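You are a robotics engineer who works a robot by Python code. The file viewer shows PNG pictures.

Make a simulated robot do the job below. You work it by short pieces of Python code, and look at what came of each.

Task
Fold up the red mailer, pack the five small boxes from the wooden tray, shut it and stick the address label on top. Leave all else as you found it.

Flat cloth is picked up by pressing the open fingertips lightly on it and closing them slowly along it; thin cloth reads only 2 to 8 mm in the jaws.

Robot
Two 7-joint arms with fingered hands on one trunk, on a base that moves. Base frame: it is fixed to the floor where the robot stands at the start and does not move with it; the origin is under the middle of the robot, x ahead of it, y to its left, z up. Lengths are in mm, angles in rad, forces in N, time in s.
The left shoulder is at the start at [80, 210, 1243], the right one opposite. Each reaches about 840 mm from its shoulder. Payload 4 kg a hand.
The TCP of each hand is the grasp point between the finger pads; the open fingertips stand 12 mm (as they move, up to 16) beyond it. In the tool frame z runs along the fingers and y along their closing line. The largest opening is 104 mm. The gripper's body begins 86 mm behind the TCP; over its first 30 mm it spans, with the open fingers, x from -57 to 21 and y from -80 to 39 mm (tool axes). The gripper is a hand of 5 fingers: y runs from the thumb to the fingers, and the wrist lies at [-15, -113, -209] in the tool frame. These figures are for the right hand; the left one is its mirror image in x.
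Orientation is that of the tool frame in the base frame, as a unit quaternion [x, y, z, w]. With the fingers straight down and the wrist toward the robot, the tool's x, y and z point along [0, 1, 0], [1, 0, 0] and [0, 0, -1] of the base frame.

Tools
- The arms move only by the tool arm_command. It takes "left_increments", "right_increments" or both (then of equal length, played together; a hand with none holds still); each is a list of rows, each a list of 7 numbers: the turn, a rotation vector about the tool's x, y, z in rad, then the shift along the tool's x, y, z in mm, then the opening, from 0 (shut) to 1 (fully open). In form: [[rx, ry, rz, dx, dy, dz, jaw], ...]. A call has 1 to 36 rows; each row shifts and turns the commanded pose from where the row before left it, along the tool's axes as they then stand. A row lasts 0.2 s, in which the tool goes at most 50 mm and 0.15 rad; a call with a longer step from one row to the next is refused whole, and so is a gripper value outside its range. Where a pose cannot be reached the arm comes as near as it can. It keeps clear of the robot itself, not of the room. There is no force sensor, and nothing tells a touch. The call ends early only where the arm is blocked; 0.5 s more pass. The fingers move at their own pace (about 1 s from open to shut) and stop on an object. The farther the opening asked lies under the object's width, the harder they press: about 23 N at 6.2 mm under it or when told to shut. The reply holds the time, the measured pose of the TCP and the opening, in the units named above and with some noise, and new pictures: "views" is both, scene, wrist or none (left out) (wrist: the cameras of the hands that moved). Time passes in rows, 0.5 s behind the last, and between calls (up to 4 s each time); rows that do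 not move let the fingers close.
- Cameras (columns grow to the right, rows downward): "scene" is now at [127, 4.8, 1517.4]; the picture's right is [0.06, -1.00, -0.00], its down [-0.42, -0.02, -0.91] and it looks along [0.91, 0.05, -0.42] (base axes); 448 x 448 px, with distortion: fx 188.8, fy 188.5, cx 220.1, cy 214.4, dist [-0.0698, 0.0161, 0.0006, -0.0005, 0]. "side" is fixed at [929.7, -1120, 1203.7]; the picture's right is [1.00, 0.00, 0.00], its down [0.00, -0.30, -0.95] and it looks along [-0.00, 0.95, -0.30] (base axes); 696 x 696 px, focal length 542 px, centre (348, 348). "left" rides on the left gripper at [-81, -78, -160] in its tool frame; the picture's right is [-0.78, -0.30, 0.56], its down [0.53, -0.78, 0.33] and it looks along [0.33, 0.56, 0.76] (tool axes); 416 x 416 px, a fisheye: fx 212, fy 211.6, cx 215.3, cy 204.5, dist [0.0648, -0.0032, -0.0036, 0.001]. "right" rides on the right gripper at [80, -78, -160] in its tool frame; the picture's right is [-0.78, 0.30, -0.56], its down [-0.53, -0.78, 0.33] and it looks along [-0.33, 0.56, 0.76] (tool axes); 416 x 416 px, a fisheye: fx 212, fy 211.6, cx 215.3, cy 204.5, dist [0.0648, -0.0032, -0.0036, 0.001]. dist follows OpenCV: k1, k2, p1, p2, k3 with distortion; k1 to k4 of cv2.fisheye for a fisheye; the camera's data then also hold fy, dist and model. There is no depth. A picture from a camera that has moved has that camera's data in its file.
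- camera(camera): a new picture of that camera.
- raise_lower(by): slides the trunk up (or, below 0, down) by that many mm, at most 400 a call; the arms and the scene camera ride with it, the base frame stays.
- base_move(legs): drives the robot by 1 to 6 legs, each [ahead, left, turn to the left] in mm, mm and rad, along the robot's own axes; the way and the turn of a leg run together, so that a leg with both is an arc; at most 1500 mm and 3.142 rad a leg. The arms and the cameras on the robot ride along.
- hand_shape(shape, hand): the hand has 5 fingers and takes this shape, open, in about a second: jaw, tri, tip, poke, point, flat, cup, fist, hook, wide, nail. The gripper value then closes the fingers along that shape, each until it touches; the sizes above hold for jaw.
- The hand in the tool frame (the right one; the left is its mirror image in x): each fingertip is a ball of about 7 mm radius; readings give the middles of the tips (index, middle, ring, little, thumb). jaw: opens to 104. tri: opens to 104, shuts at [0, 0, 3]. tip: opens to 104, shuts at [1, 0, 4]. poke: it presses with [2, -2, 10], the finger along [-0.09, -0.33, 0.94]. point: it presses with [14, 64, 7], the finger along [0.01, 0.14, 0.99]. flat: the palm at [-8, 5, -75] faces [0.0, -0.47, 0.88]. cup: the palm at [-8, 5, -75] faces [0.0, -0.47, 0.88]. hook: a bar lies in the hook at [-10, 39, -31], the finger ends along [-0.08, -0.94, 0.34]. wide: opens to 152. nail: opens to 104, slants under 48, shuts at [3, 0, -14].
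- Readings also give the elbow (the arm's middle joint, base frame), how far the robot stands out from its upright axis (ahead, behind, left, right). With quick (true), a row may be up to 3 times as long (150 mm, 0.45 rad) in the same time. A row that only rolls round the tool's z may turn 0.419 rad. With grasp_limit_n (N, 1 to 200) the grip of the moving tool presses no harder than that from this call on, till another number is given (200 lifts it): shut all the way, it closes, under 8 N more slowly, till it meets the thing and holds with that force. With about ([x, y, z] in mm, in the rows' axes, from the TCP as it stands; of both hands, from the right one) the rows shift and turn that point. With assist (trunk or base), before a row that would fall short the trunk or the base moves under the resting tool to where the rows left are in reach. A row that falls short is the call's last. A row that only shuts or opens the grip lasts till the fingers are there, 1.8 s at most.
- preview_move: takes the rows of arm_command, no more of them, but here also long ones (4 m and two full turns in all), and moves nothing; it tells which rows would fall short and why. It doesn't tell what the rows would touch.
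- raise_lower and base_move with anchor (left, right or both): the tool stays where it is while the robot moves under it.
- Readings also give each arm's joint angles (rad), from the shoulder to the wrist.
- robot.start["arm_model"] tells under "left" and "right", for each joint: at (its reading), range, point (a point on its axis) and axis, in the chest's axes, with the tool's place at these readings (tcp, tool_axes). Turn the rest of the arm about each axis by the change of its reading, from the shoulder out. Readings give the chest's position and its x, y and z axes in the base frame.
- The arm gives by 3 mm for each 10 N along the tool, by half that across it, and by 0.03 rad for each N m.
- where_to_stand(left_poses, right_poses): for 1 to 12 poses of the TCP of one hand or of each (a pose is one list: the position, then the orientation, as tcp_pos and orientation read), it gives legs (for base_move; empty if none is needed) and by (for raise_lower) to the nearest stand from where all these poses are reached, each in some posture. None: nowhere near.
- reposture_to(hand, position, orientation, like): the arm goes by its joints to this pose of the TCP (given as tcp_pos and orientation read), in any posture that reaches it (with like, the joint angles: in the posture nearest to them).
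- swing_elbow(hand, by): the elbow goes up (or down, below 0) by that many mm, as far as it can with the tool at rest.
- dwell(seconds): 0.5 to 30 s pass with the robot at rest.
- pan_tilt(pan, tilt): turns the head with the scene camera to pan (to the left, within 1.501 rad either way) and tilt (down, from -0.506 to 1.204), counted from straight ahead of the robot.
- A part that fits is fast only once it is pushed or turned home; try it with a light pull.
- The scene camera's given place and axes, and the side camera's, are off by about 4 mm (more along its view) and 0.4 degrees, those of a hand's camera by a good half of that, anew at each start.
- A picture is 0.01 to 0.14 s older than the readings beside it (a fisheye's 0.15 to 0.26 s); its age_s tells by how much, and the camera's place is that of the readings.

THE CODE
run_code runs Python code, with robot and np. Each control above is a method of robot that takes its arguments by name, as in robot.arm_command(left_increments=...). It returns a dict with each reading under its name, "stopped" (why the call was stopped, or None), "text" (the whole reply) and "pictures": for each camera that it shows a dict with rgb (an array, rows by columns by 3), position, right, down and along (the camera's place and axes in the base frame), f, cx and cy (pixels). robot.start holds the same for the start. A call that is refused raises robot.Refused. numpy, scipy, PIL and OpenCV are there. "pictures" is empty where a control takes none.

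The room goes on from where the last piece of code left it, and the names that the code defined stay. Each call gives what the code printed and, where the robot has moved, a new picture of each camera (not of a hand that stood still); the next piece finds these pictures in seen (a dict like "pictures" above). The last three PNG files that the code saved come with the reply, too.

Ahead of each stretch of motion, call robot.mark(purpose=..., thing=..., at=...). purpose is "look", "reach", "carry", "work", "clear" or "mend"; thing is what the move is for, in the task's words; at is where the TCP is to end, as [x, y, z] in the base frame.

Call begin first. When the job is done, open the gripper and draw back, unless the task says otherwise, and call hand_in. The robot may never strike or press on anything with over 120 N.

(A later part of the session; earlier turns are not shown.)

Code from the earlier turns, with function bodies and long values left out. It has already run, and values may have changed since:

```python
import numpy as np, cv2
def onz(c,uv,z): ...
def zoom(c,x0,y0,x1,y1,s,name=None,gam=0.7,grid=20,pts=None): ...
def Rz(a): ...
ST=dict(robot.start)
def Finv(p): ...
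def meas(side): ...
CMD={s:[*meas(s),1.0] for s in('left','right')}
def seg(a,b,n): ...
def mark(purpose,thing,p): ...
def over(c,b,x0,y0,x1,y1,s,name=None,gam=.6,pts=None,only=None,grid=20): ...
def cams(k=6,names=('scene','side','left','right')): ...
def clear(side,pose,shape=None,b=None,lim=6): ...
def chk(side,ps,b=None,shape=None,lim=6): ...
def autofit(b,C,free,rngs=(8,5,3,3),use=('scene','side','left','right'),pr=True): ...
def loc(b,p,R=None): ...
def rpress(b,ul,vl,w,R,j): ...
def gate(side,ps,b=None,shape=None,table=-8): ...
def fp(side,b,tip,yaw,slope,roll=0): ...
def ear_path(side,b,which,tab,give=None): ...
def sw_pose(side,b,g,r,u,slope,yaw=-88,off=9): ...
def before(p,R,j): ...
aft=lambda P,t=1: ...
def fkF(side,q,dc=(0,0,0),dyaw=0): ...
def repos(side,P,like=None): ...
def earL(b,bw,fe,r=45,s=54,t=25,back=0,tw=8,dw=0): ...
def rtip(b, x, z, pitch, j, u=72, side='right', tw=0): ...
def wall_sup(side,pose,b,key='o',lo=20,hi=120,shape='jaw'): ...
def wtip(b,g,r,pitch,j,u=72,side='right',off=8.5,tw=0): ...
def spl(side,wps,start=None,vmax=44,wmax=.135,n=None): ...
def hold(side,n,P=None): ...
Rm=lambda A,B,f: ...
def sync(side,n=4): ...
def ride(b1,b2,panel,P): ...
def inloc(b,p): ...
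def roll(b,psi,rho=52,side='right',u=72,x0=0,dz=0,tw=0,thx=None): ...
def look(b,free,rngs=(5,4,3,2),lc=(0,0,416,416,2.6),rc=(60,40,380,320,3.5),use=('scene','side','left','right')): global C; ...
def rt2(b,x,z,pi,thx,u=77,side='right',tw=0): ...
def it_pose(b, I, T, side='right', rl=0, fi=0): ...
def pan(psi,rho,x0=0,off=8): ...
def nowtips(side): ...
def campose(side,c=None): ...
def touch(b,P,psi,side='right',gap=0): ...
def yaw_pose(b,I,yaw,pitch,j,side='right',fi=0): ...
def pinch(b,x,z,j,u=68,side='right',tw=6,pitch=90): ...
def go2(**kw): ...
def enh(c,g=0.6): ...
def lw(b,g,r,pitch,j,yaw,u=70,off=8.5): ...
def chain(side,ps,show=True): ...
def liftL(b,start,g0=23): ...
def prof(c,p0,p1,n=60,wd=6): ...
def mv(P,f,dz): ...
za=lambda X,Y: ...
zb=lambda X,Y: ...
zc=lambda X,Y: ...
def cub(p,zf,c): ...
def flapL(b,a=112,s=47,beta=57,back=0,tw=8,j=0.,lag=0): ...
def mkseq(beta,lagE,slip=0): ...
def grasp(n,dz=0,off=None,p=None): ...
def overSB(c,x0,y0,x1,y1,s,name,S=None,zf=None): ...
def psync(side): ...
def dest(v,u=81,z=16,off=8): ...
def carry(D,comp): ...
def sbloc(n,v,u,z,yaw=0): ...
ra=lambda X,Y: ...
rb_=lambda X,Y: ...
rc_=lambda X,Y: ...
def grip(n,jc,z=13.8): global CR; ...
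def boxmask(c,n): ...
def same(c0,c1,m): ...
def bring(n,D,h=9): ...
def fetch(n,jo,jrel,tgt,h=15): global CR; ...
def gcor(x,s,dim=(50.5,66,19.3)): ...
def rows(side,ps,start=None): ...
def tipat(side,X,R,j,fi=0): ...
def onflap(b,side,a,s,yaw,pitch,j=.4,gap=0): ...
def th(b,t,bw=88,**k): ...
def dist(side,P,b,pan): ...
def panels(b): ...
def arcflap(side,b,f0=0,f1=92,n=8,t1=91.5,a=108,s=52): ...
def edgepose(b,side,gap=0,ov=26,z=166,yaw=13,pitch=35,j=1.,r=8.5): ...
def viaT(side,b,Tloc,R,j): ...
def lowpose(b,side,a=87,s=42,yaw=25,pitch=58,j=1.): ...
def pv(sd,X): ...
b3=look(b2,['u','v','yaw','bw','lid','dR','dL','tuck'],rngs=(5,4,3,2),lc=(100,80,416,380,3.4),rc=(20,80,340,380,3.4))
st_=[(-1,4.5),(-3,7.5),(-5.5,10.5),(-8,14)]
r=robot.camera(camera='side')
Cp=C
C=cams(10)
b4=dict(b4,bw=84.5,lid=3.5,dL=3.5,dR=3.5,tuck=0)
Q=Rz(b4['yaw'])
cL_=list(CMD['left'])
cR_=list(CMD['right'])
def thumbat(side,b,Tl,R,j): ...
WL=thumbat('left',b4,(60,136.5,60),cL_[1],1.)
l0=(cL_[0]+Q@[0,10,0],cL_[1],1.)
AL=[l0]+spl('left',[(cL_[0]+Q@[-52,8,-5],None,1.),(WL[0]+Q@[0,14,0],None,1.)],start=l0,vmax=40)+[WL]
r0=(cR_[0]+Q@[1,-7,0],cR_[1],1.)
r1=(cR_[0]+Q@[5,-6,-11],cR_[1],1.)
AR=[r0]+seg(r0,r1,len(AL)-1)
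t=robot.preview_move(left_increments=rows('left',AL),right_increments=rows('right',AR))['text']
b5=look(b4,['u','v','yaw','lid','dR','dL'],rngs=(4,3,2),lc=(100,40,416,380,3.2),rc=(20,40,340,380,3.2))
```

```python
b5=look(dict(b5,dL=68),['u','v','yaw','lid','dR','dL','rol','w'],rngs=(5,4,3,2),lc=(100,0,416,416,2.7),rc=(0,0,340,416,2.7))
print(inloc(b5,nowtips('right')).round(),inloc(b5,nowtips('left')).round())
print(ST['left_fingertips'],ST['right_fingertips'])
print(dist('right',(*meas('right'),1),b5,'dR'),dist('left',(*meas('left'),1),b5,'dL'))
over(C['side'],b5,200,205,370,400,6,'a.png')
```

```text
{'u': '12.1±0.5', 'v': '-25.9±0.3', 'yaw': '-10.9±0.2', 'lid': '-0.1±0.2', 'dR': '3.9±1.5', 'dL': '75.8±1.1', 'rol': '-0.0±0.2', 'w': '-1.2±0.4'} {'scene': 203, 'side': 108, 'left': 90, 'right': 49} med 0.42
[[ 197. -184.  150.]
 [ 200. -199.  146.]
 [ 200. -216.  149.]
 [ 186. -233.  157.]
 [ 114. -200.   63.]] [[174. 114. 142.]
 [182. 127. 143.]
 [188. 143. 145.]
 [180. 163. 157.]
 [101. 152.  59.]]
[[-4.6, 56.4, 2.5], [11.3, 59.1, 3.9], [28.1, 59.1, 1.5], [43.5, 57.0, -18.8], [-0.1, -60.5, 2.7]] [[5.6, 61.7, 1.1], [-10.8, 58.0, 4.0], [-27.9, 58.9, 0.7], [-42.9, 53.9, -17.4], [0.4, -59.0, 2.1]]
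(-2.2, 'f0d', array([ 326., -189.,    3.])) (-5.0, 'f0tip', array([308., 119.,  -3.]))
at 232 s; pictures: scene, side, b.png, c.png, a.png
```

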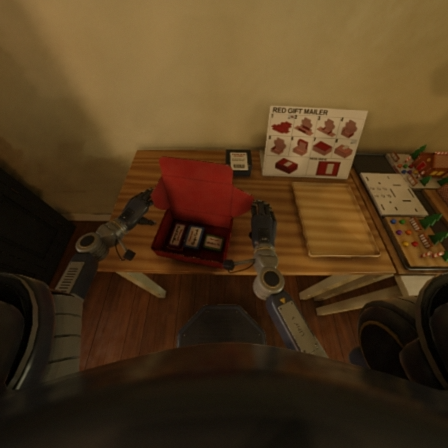

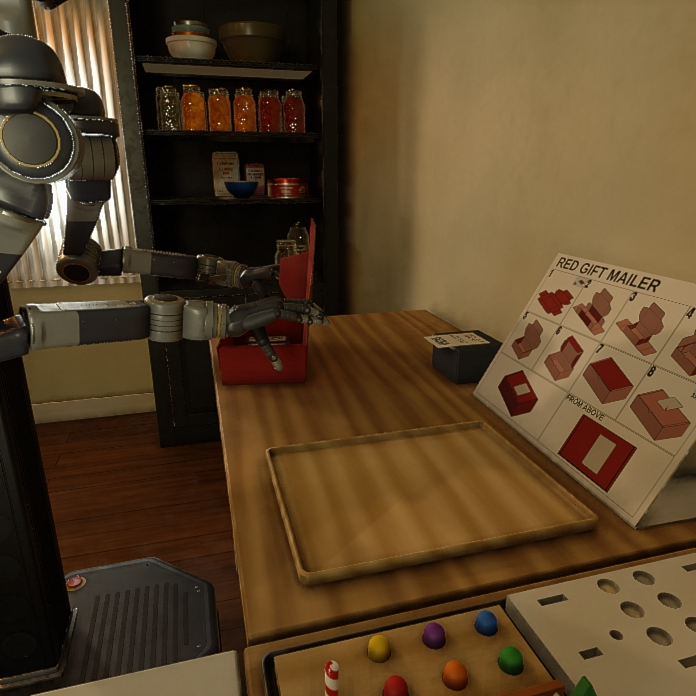

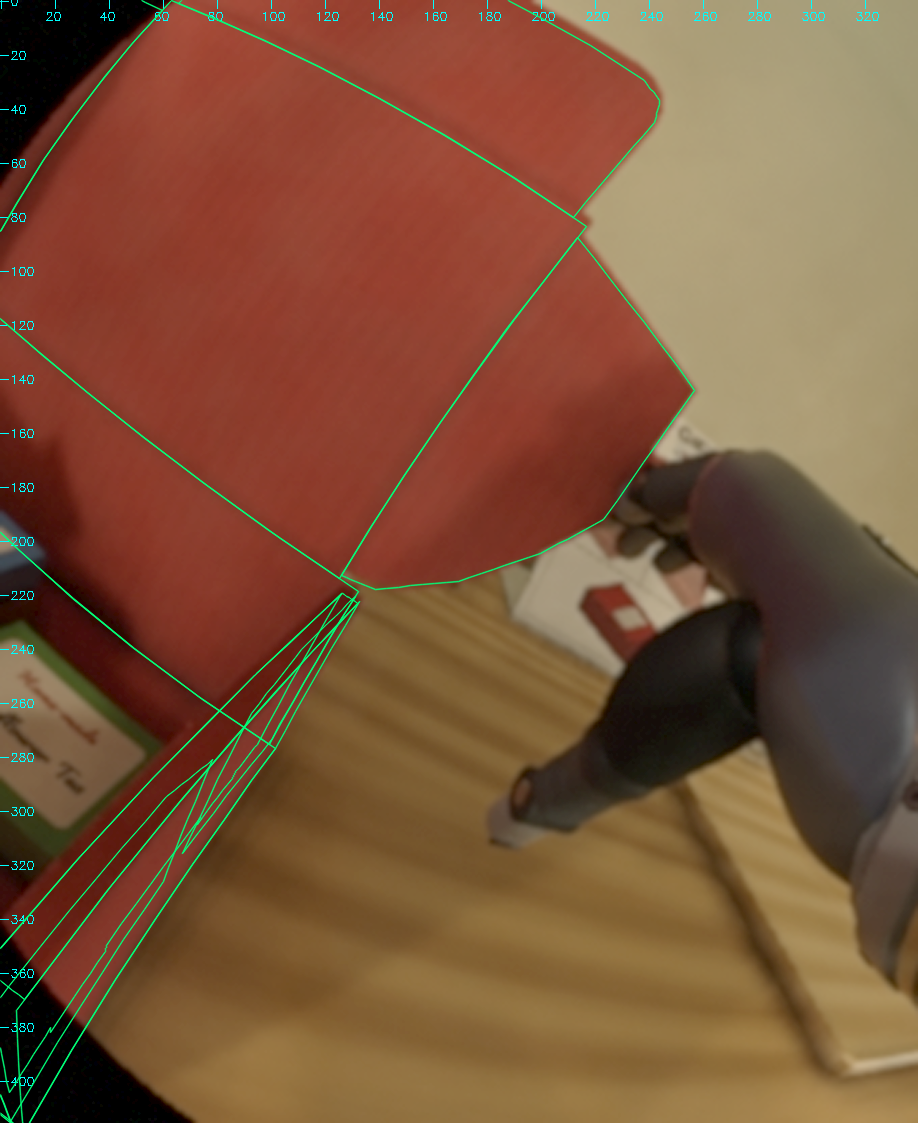

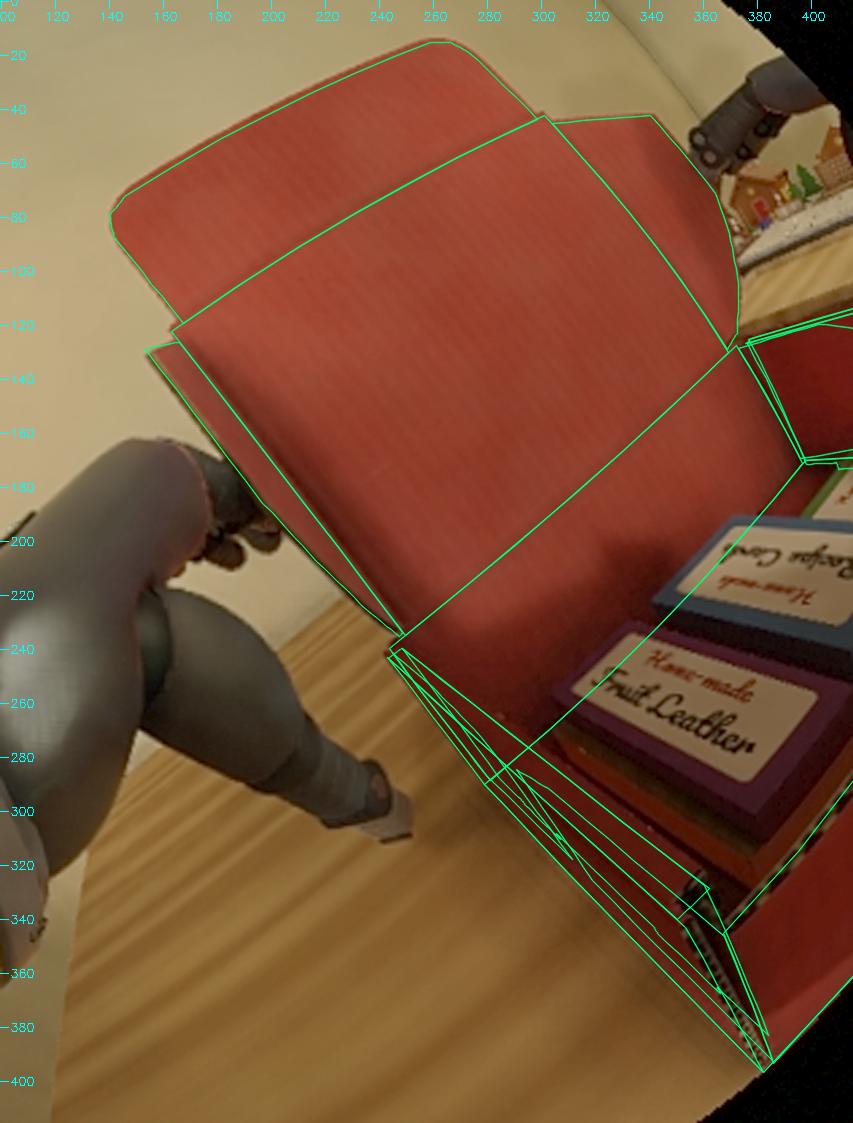

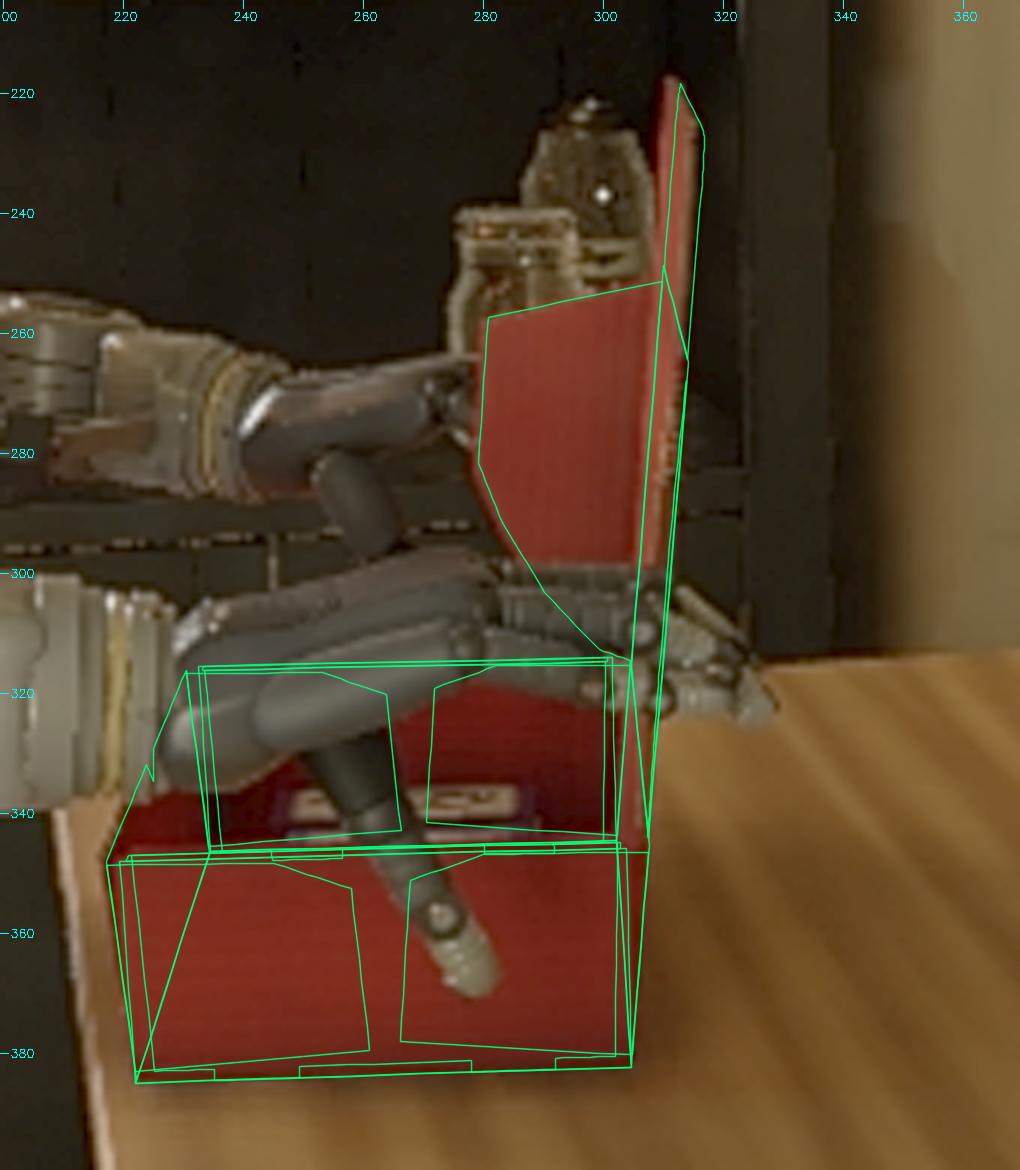

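```python
b5=dict(b5,w=0,rol=0)
def moved(b,x,tg): return dict(b,**{k:b[k]+(tg[k]-b[k])*x for k in tg})
tg=dict(u=116,v=-28,yaw=0)
cL_=list(CMD['left']);cR_=list(CMD['right']);xs=[.08,.24,.44,.64,.83,.95,1]
AL=[ride(b5,moved(b5,x,tg),'base',cL_) for x in xs];AR=[ride(b5,moved(b5,x,tg),'base',cR_) for x in xs]
t=robot.preview_move(left_increments=rows('left',AL),right_increments=rows('right',AR))['text'];print(t[:100]);assert 'every row' in t,t
mark('mend','the mailer, away from the table edge',AR[-1][0]);go2(L=AL,R=AR)
b6=look(moved(b5,1,tg),['u','v','yaw','lid','dR','dL'],rngs=(6,4,3,2),lc=(100,0,416,416,2.7),rc=(0,0,340,416,2.7))
print(inloc(b6,nowtips('right')).round(),inloc(b6,nowtips('left')).round())
```

```text
every row is in reach
left fingertips at the last pose, as now bent (base frame): [[899.0, 194.0, 94
t 233.9
left p [253.8 109.1 103.5] err [-0.8  1.8 -0.1] rot [-0.2 -0.2 -0.3] w 101.7 jaw q [1.543, 0.607, -1.662, 1.468, 2.157, -0.386, -1.595] el [-245.  242.  195.]
right p [ 272.7 -222.5  107.3] err [ 3.8 -0.6  1.9] rot [-0.3  0.2  0.3] w 104.4 wide q [-0.084, 0.033, -0.19, 1.581, -0.579, -0.208, 0.597] el [-240. -356.  140.]
{'u': '102.5±1.0', 'v': '-42.3±0.8', 'yaw': '5.6±0.4', 'lid': '4.8±0.4', 'dR': '20.8±1.8', 'dL': '79.0±0.9'} {'scene': 100, 'side': 38, 'left': 70, 'right': 32} med 0.52
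[[ 194. -186.  150.]
 [ 194. -206.  147.]
 [ 193. -223.  150.]
 [ 176. -239.  158.]
 [ 109. -199.   64.]] [[200. 107. 144.]
 [209. 121. 143.]
 [216. 138. 145.]
 [210. 158. 158.]
 [131. 154.  61.]]
at 234 s; pictures: scene, right, left, side, a.png, b.png, c.png
```

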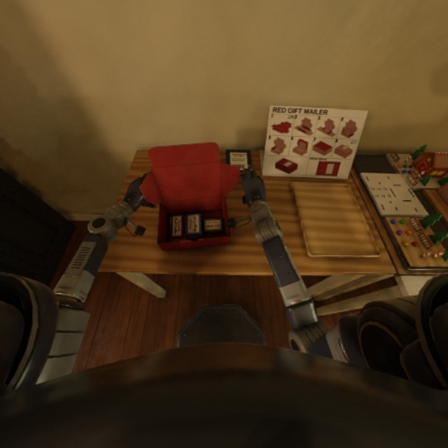

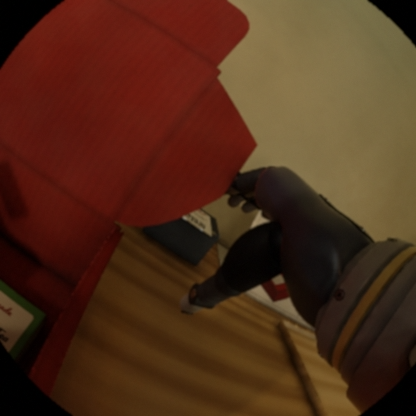

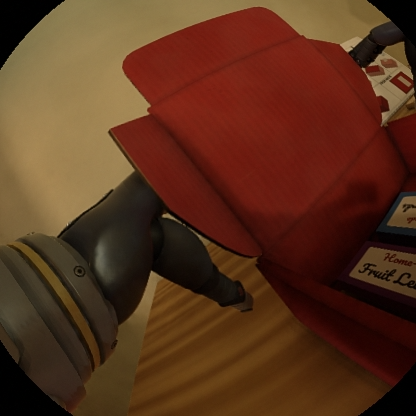

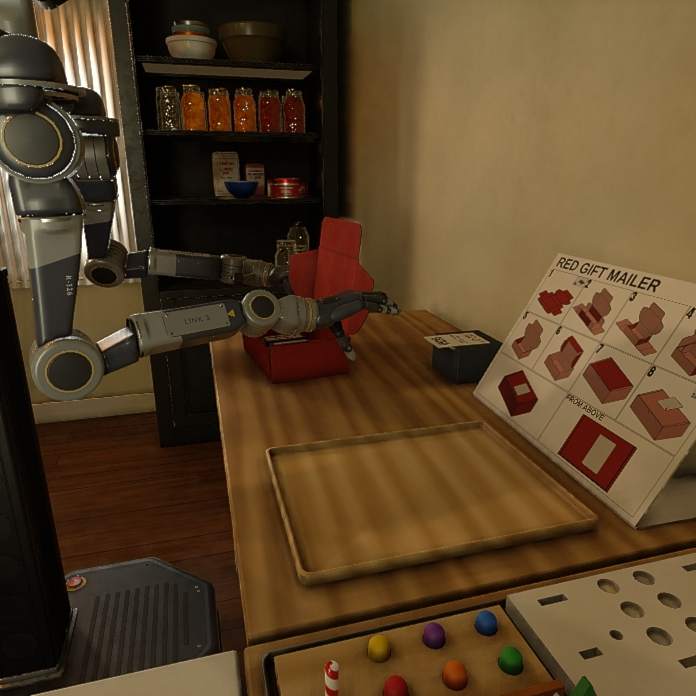

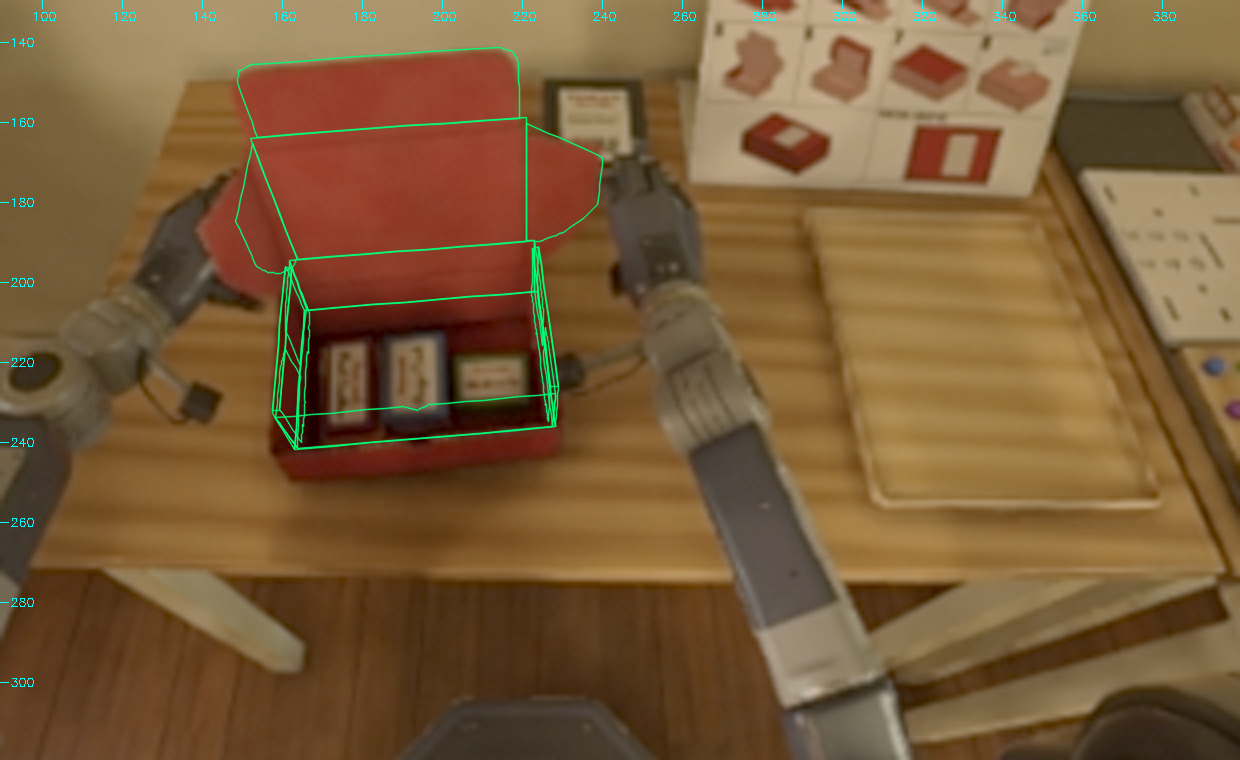

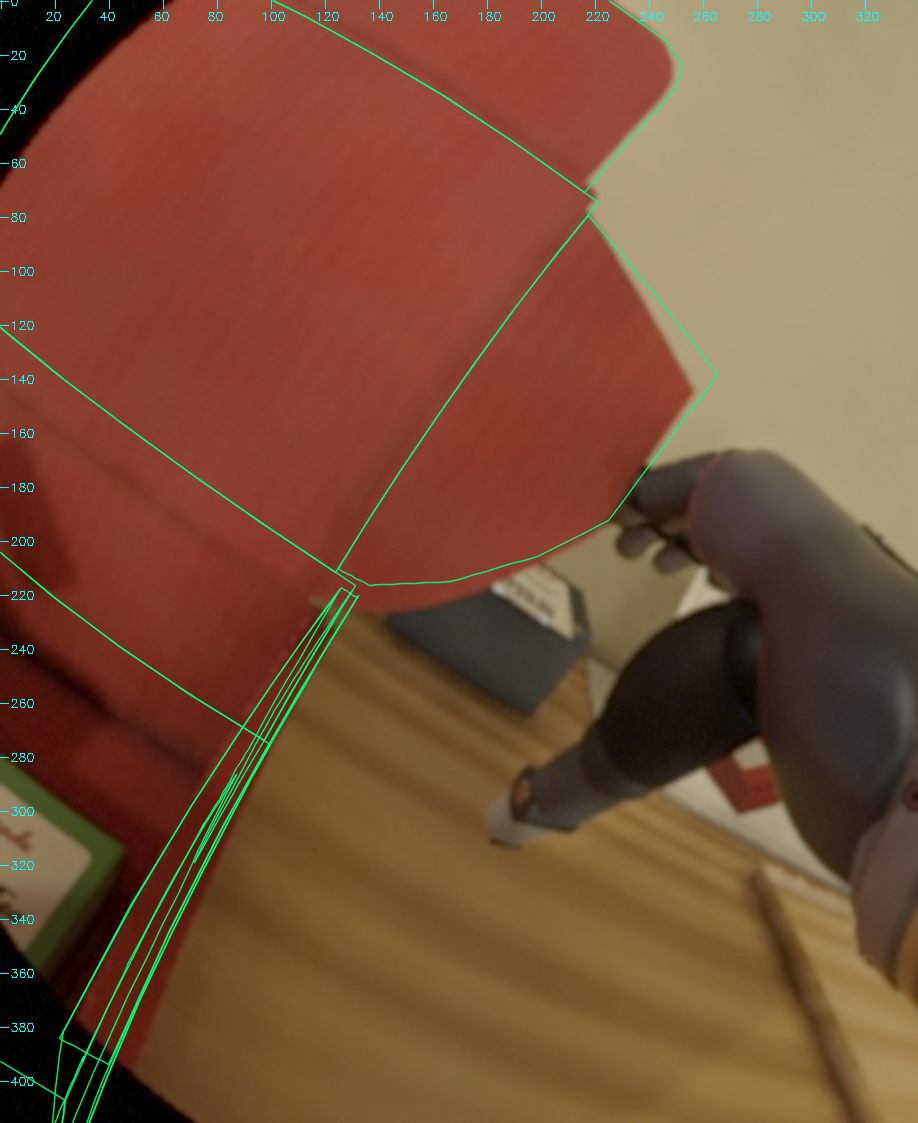

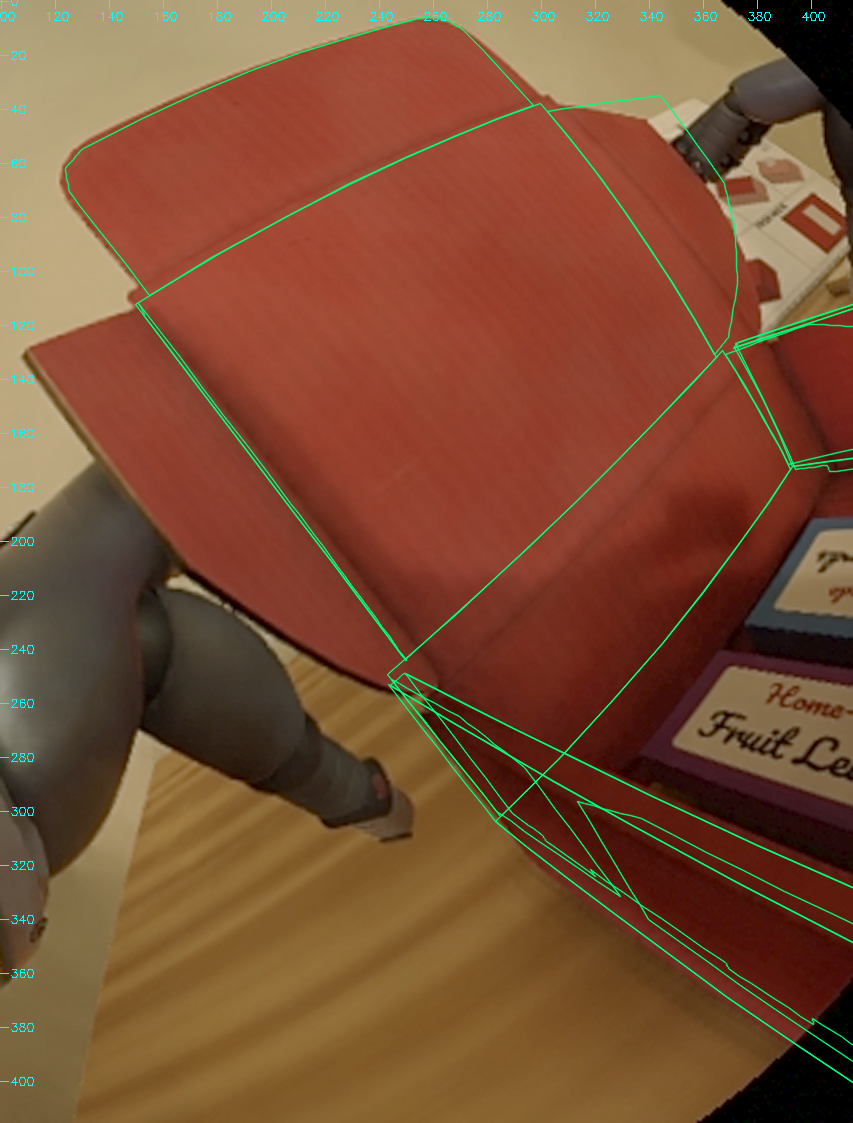

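```python
A_=Finv(onz(C['scene'],(162.3,249.5),801));B_=Finv(onz(C['scene'],(228,243),801));m_=(A_+B_)/2;d_=A_-B_
b6=dict(b6,u=m_[0],v=m_[1],yaw=np.degrees(np.arctan2(-d_[0],d_[1])),lid=-3,dR=0,dL=55);print(m_,b6['yaw'])
b6=look(b6,['u','v','yaw','lid','dR','dL'],rngs=(8,6,4,3,2),lc=(100,0,416,416,2.7),rc=(0,0,340,416,2.7))
print(inloc(b6,nowtips('right')).round(),inloc(b6,nowtips('left')).round())
print(dist('right',(*meas('right'),1),b6,'dR'),dist('left',(*meas('left'),1),b6,'dL'),dist('left',(*meas('left'),1),b6,'lid'))
```

```text
[ 71.98638129 -42.56551625   1.        ] 6.276812555449577
{'u': '69.1±0.3', 'v': '-47.2±0.5', 'yaw': '6.9±0.2', 'lid': '-3.3±0.2', 'dR': '-6.2±1.2', 'dL': '48.7±1.9'} {'scene': 178, 'side': 99, 'left': 71, 'right': 39} med 0.43
[[ 223. -190.  150.]
 [ 223. -209.  147.]
 [ 221. -226.  150.]
 [ 205. -242.  158.]
 [ 139. -201.   64.]] [[236. 104. 144.]
 [245. 117. 143.]
 [252. 134. 145.]
 [247. 154. 158.]
 [168. 152.  61.]]
(1.9, 'f0d', array([ 333., -191.,    6.])) (-9.0, 'palm', array([319., 188.,  -6.])) (7.8, 'f0p', array([333., 132.,  -6.]))
at 234 s; pictures: scene, side, a.png, b.png, c.png
```

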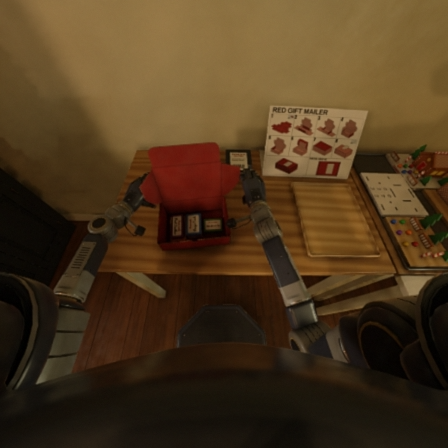

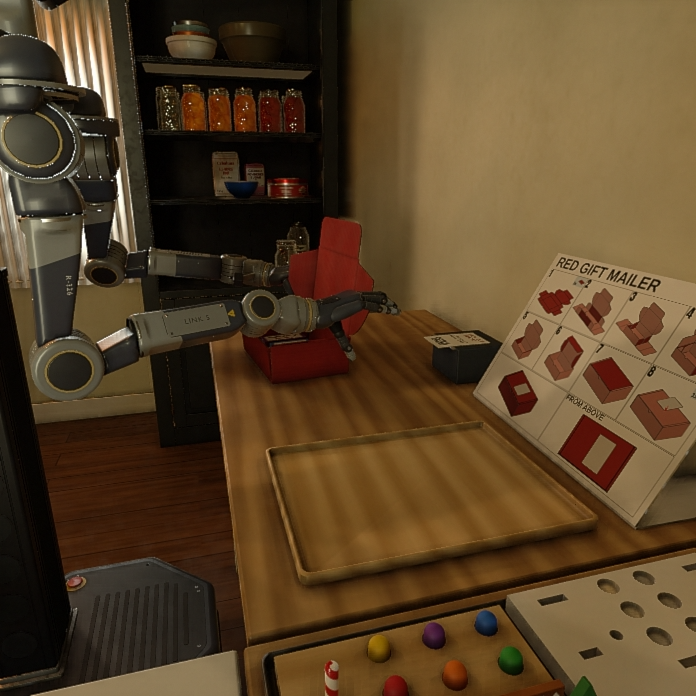

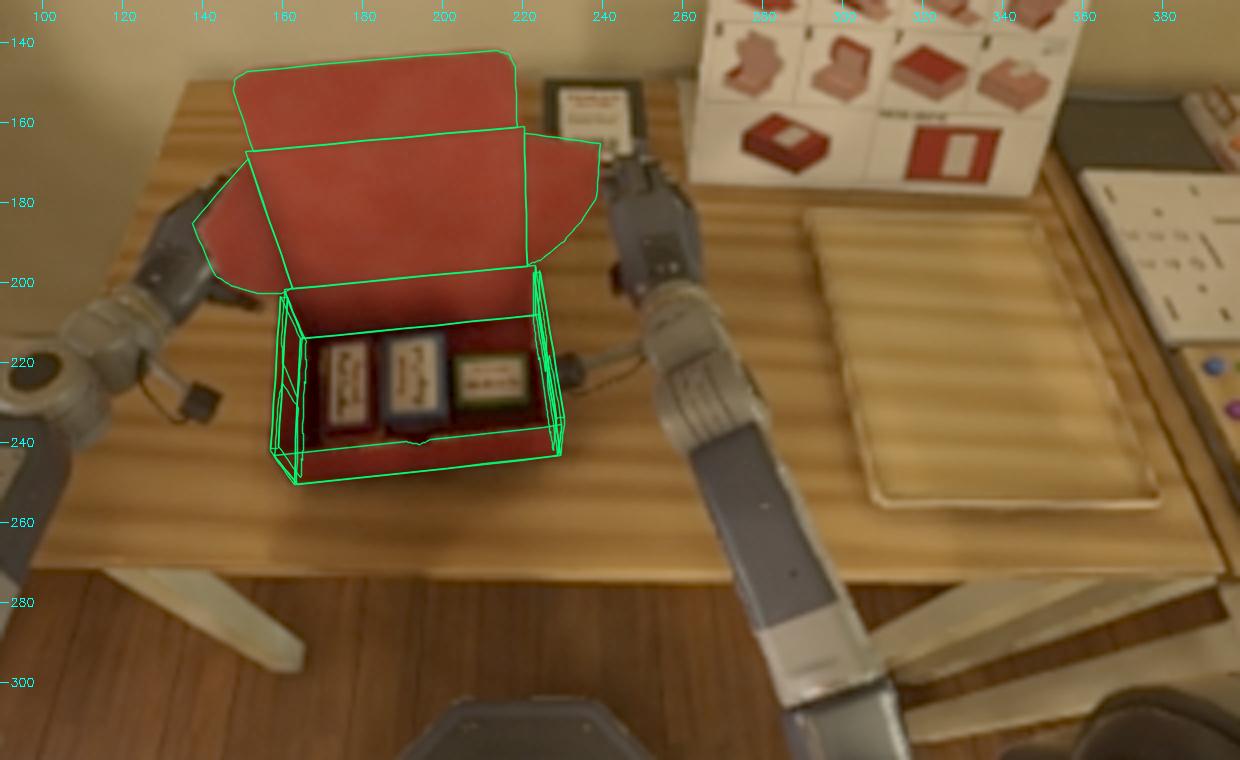

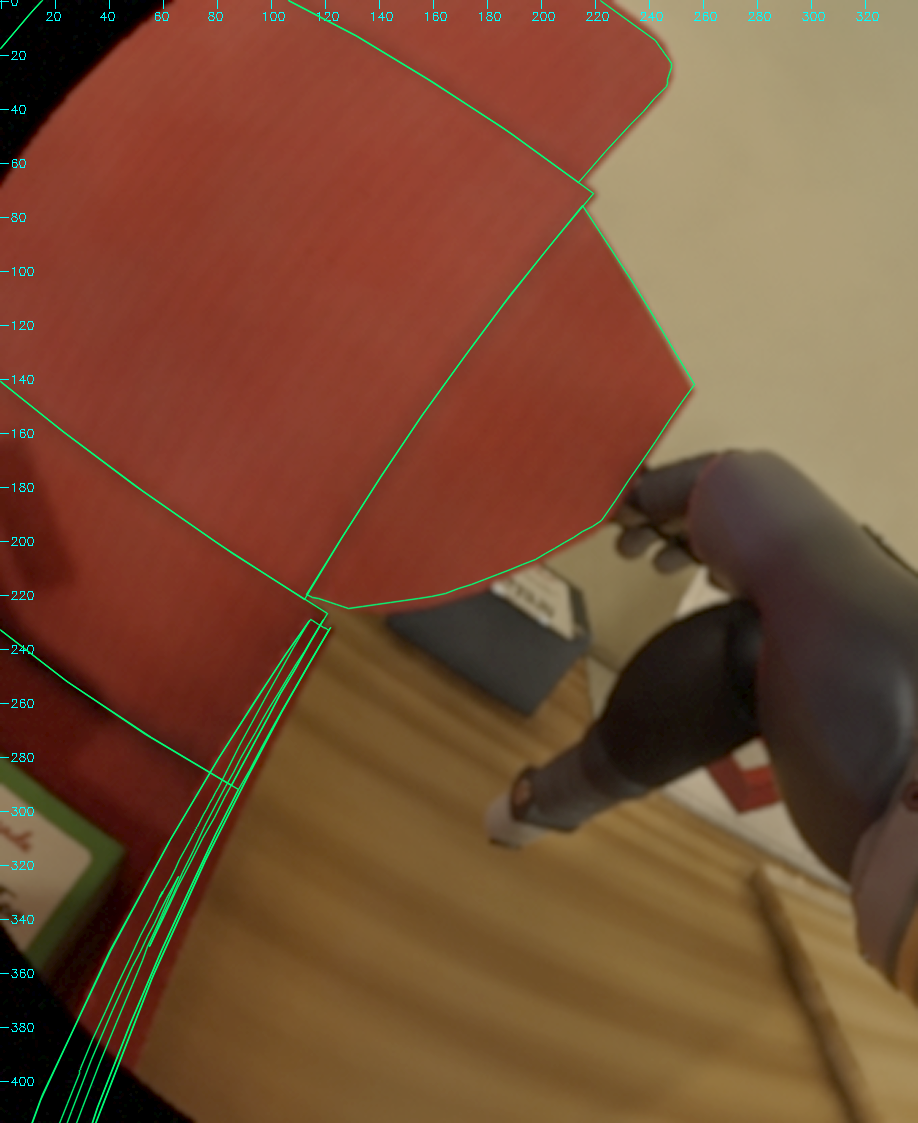

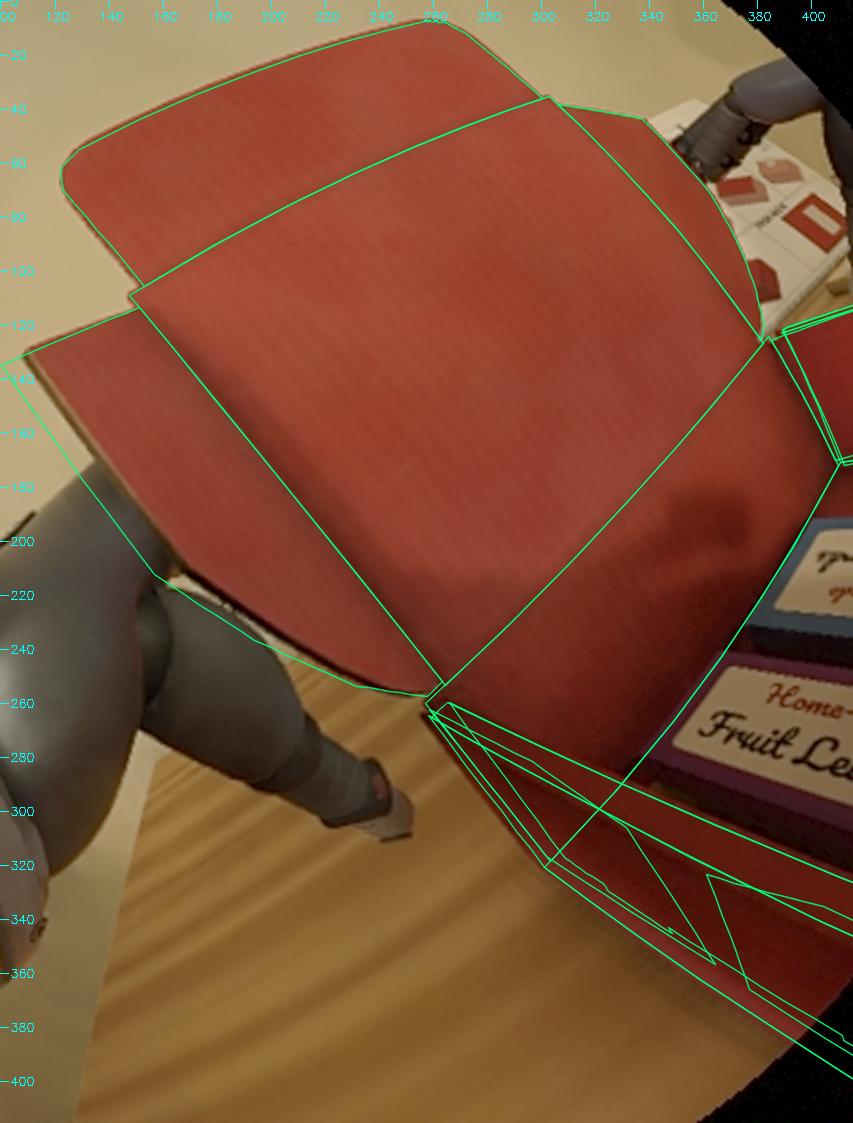

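```python
b6=dict(b6,dL=54)
psync('left');psync('right');Q=Rz(b6['yaw']);cL_=list(CMD['left']);cR_=list(CMD['right'])
bR=dict(b6,dL=40)
EL=edgepose(bR,'left',7,ov=26,z=155,yaw=16,pitch=40)
ER=edgepose(b6,'right',2,ov=28,z=156,yaw=13,pitch=43)
AL=spl('left',[(cL_[0]+Q@[0,30,0],Rm(cL_[1],EL[1],.3),1.),((cL_[0]+Q@[-20,0,0]+EL[0]+Q@[0,50,0])/2+Q@[0,0,0],Rm(cL_[1],EL[1],.75),1.),(EL[0]+Q@[4,3,0],EL[1],1.)],vmax=38)+[EL]
AR=seg(cR_,ER,len(AL))
print(inloc(b6,cL_[0]).round(),[inloc(b6,a[0]).round().tolist() for a in AL],inloc(b6,cR_[0]).round(),inloc(b6,ER[0]).round())
for a in AL: print(dist('left',a,bR,'dL'),dist('left',a,b6,'dL')[0],dist('left',a,b6,'lid')[0],clear('left',a,'jaw',bR,5))
for a in AR: print(dist('right',a,b6,'dR'),clear('right',a,'jaw',b6,5))
print(pv('left',AL),pv('right',AR))
```

```text
[202. 133. 104.] [[201.0, 166.0, 104.0], [171.0, 182.0, 106.0], [140.0, 194.0, 112.0], [136.0, 191.0, 112.0]] [ 181. -199.  107.] [ 183. -201.  115.]
(2.8, 'palm', array([326., 192., -15.])) 18.4 36.7 {'dL': ('palm', 3)}
(7.9, 'f0p', array([330., 194., -14.])) 22.8 43.1 {}
(10.7, 'f0d', array([326., 189., -19.])) 24.1 54.2 {}
(6.2, 'f0d', array([326., 189., -14.])) 20.4 51.7 {}
(2.1, 'f0d', array([ 335., -191.,    7.])) {'dR': ('f0d', 3)}
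(2.1, 'f0d', array([ 332., -192.,   -6.])) {'dR': ('f0d', 3)}
(1.6, 'f0d', array([ 334., -192.,   -5.])) {'dR': ('f0d', 2)}
(1.2, 'f0d', array([ 336., -192.,   -5.])) {'dR': ('f0d', 2)}
every row is in reach every row is in reach
at 234 s; pictures: scene, side
```

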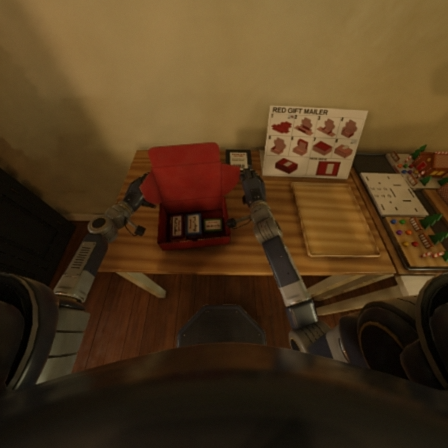

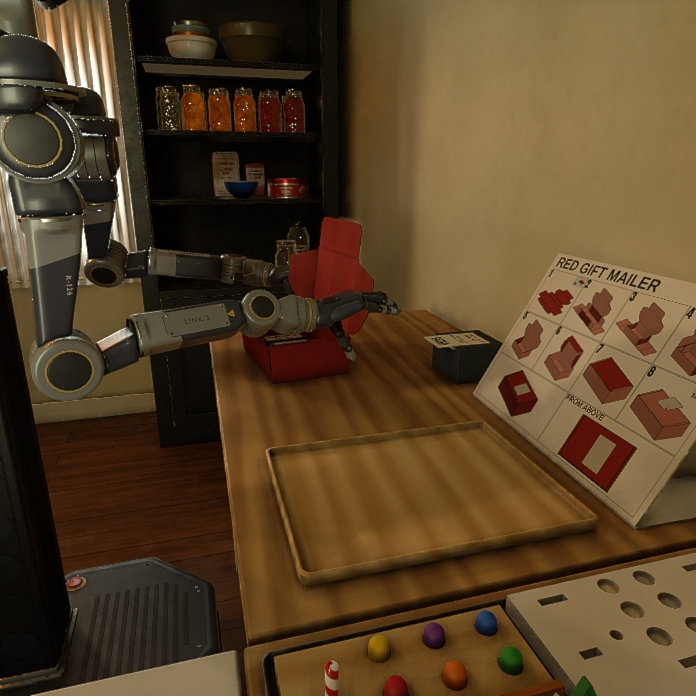

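```python
mark('mend','left dust flap of the mailer lid',AL[-1][0]);go2(L=AL,R=AR)
b7=look(dict(b6,dL=44),['u','v','yaw','lid','dR','dL'],rngs=(6,4,3,2),lc=(100,0,416,416,2.7),rc=(0,0,340,416,2.7))
print(inloc(b7,nowtips('right')).round(),inloc(b7,nowtips('left')).round())
print(dist('right',(*meas('right'),1),b7,'dR'),dist('left',(*meas('left'),1),b7,'dL'))
```

```text
t 236.9
left p [181.  157.1 112.5] err [-0.1 -1.4  0.4] rot [-0.1  0.1  0. ] w 101.7 jaw q [1.396, -0.216, -0.604, 1.714, 1.414, -0.955, -1.58] el [-257.   -8.  151.]
right p [ 273.4 -223.8  114.6] err [-1.9  0.7 -0.7] rot [-0.3 -0.   0.4] w 103.0 wide q [0.264, 0.052, -0.4, 1.567, 0.984, -0.248, -0.967] el [-240. -359.  140.]
{'u': '69.4±0.4', 'v': '-46.9±0.5', 'yaw': '6.6±0.2', 'lid': '-1.0±0.2', 'dR': '-3.0±2.0', 'dL': '37.9±1.4'} {'scene': 211, 'side': 98, 'left': 70, 'right': 43} med 0.47
[[ 220. -187.  156.]
 [ 226. -202.  156.]
 [ 228. -220.  160.]
 [ 214. -238.  168.]
 [ 144. -209.   71.]] [[171. 173. 156.]
 [176. 189. 155.]
 [179. 206. 157.]
 [166. 225. 168.]
 [100. 199.  65.]]
(0.6, 'f0d', array([ 340., -192.,    2.])) (4.0, 'f0d', array([327., 187., -12.]))
at 237 s; pictures: scene, right, left, side, a.png, b.png, c.png
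```

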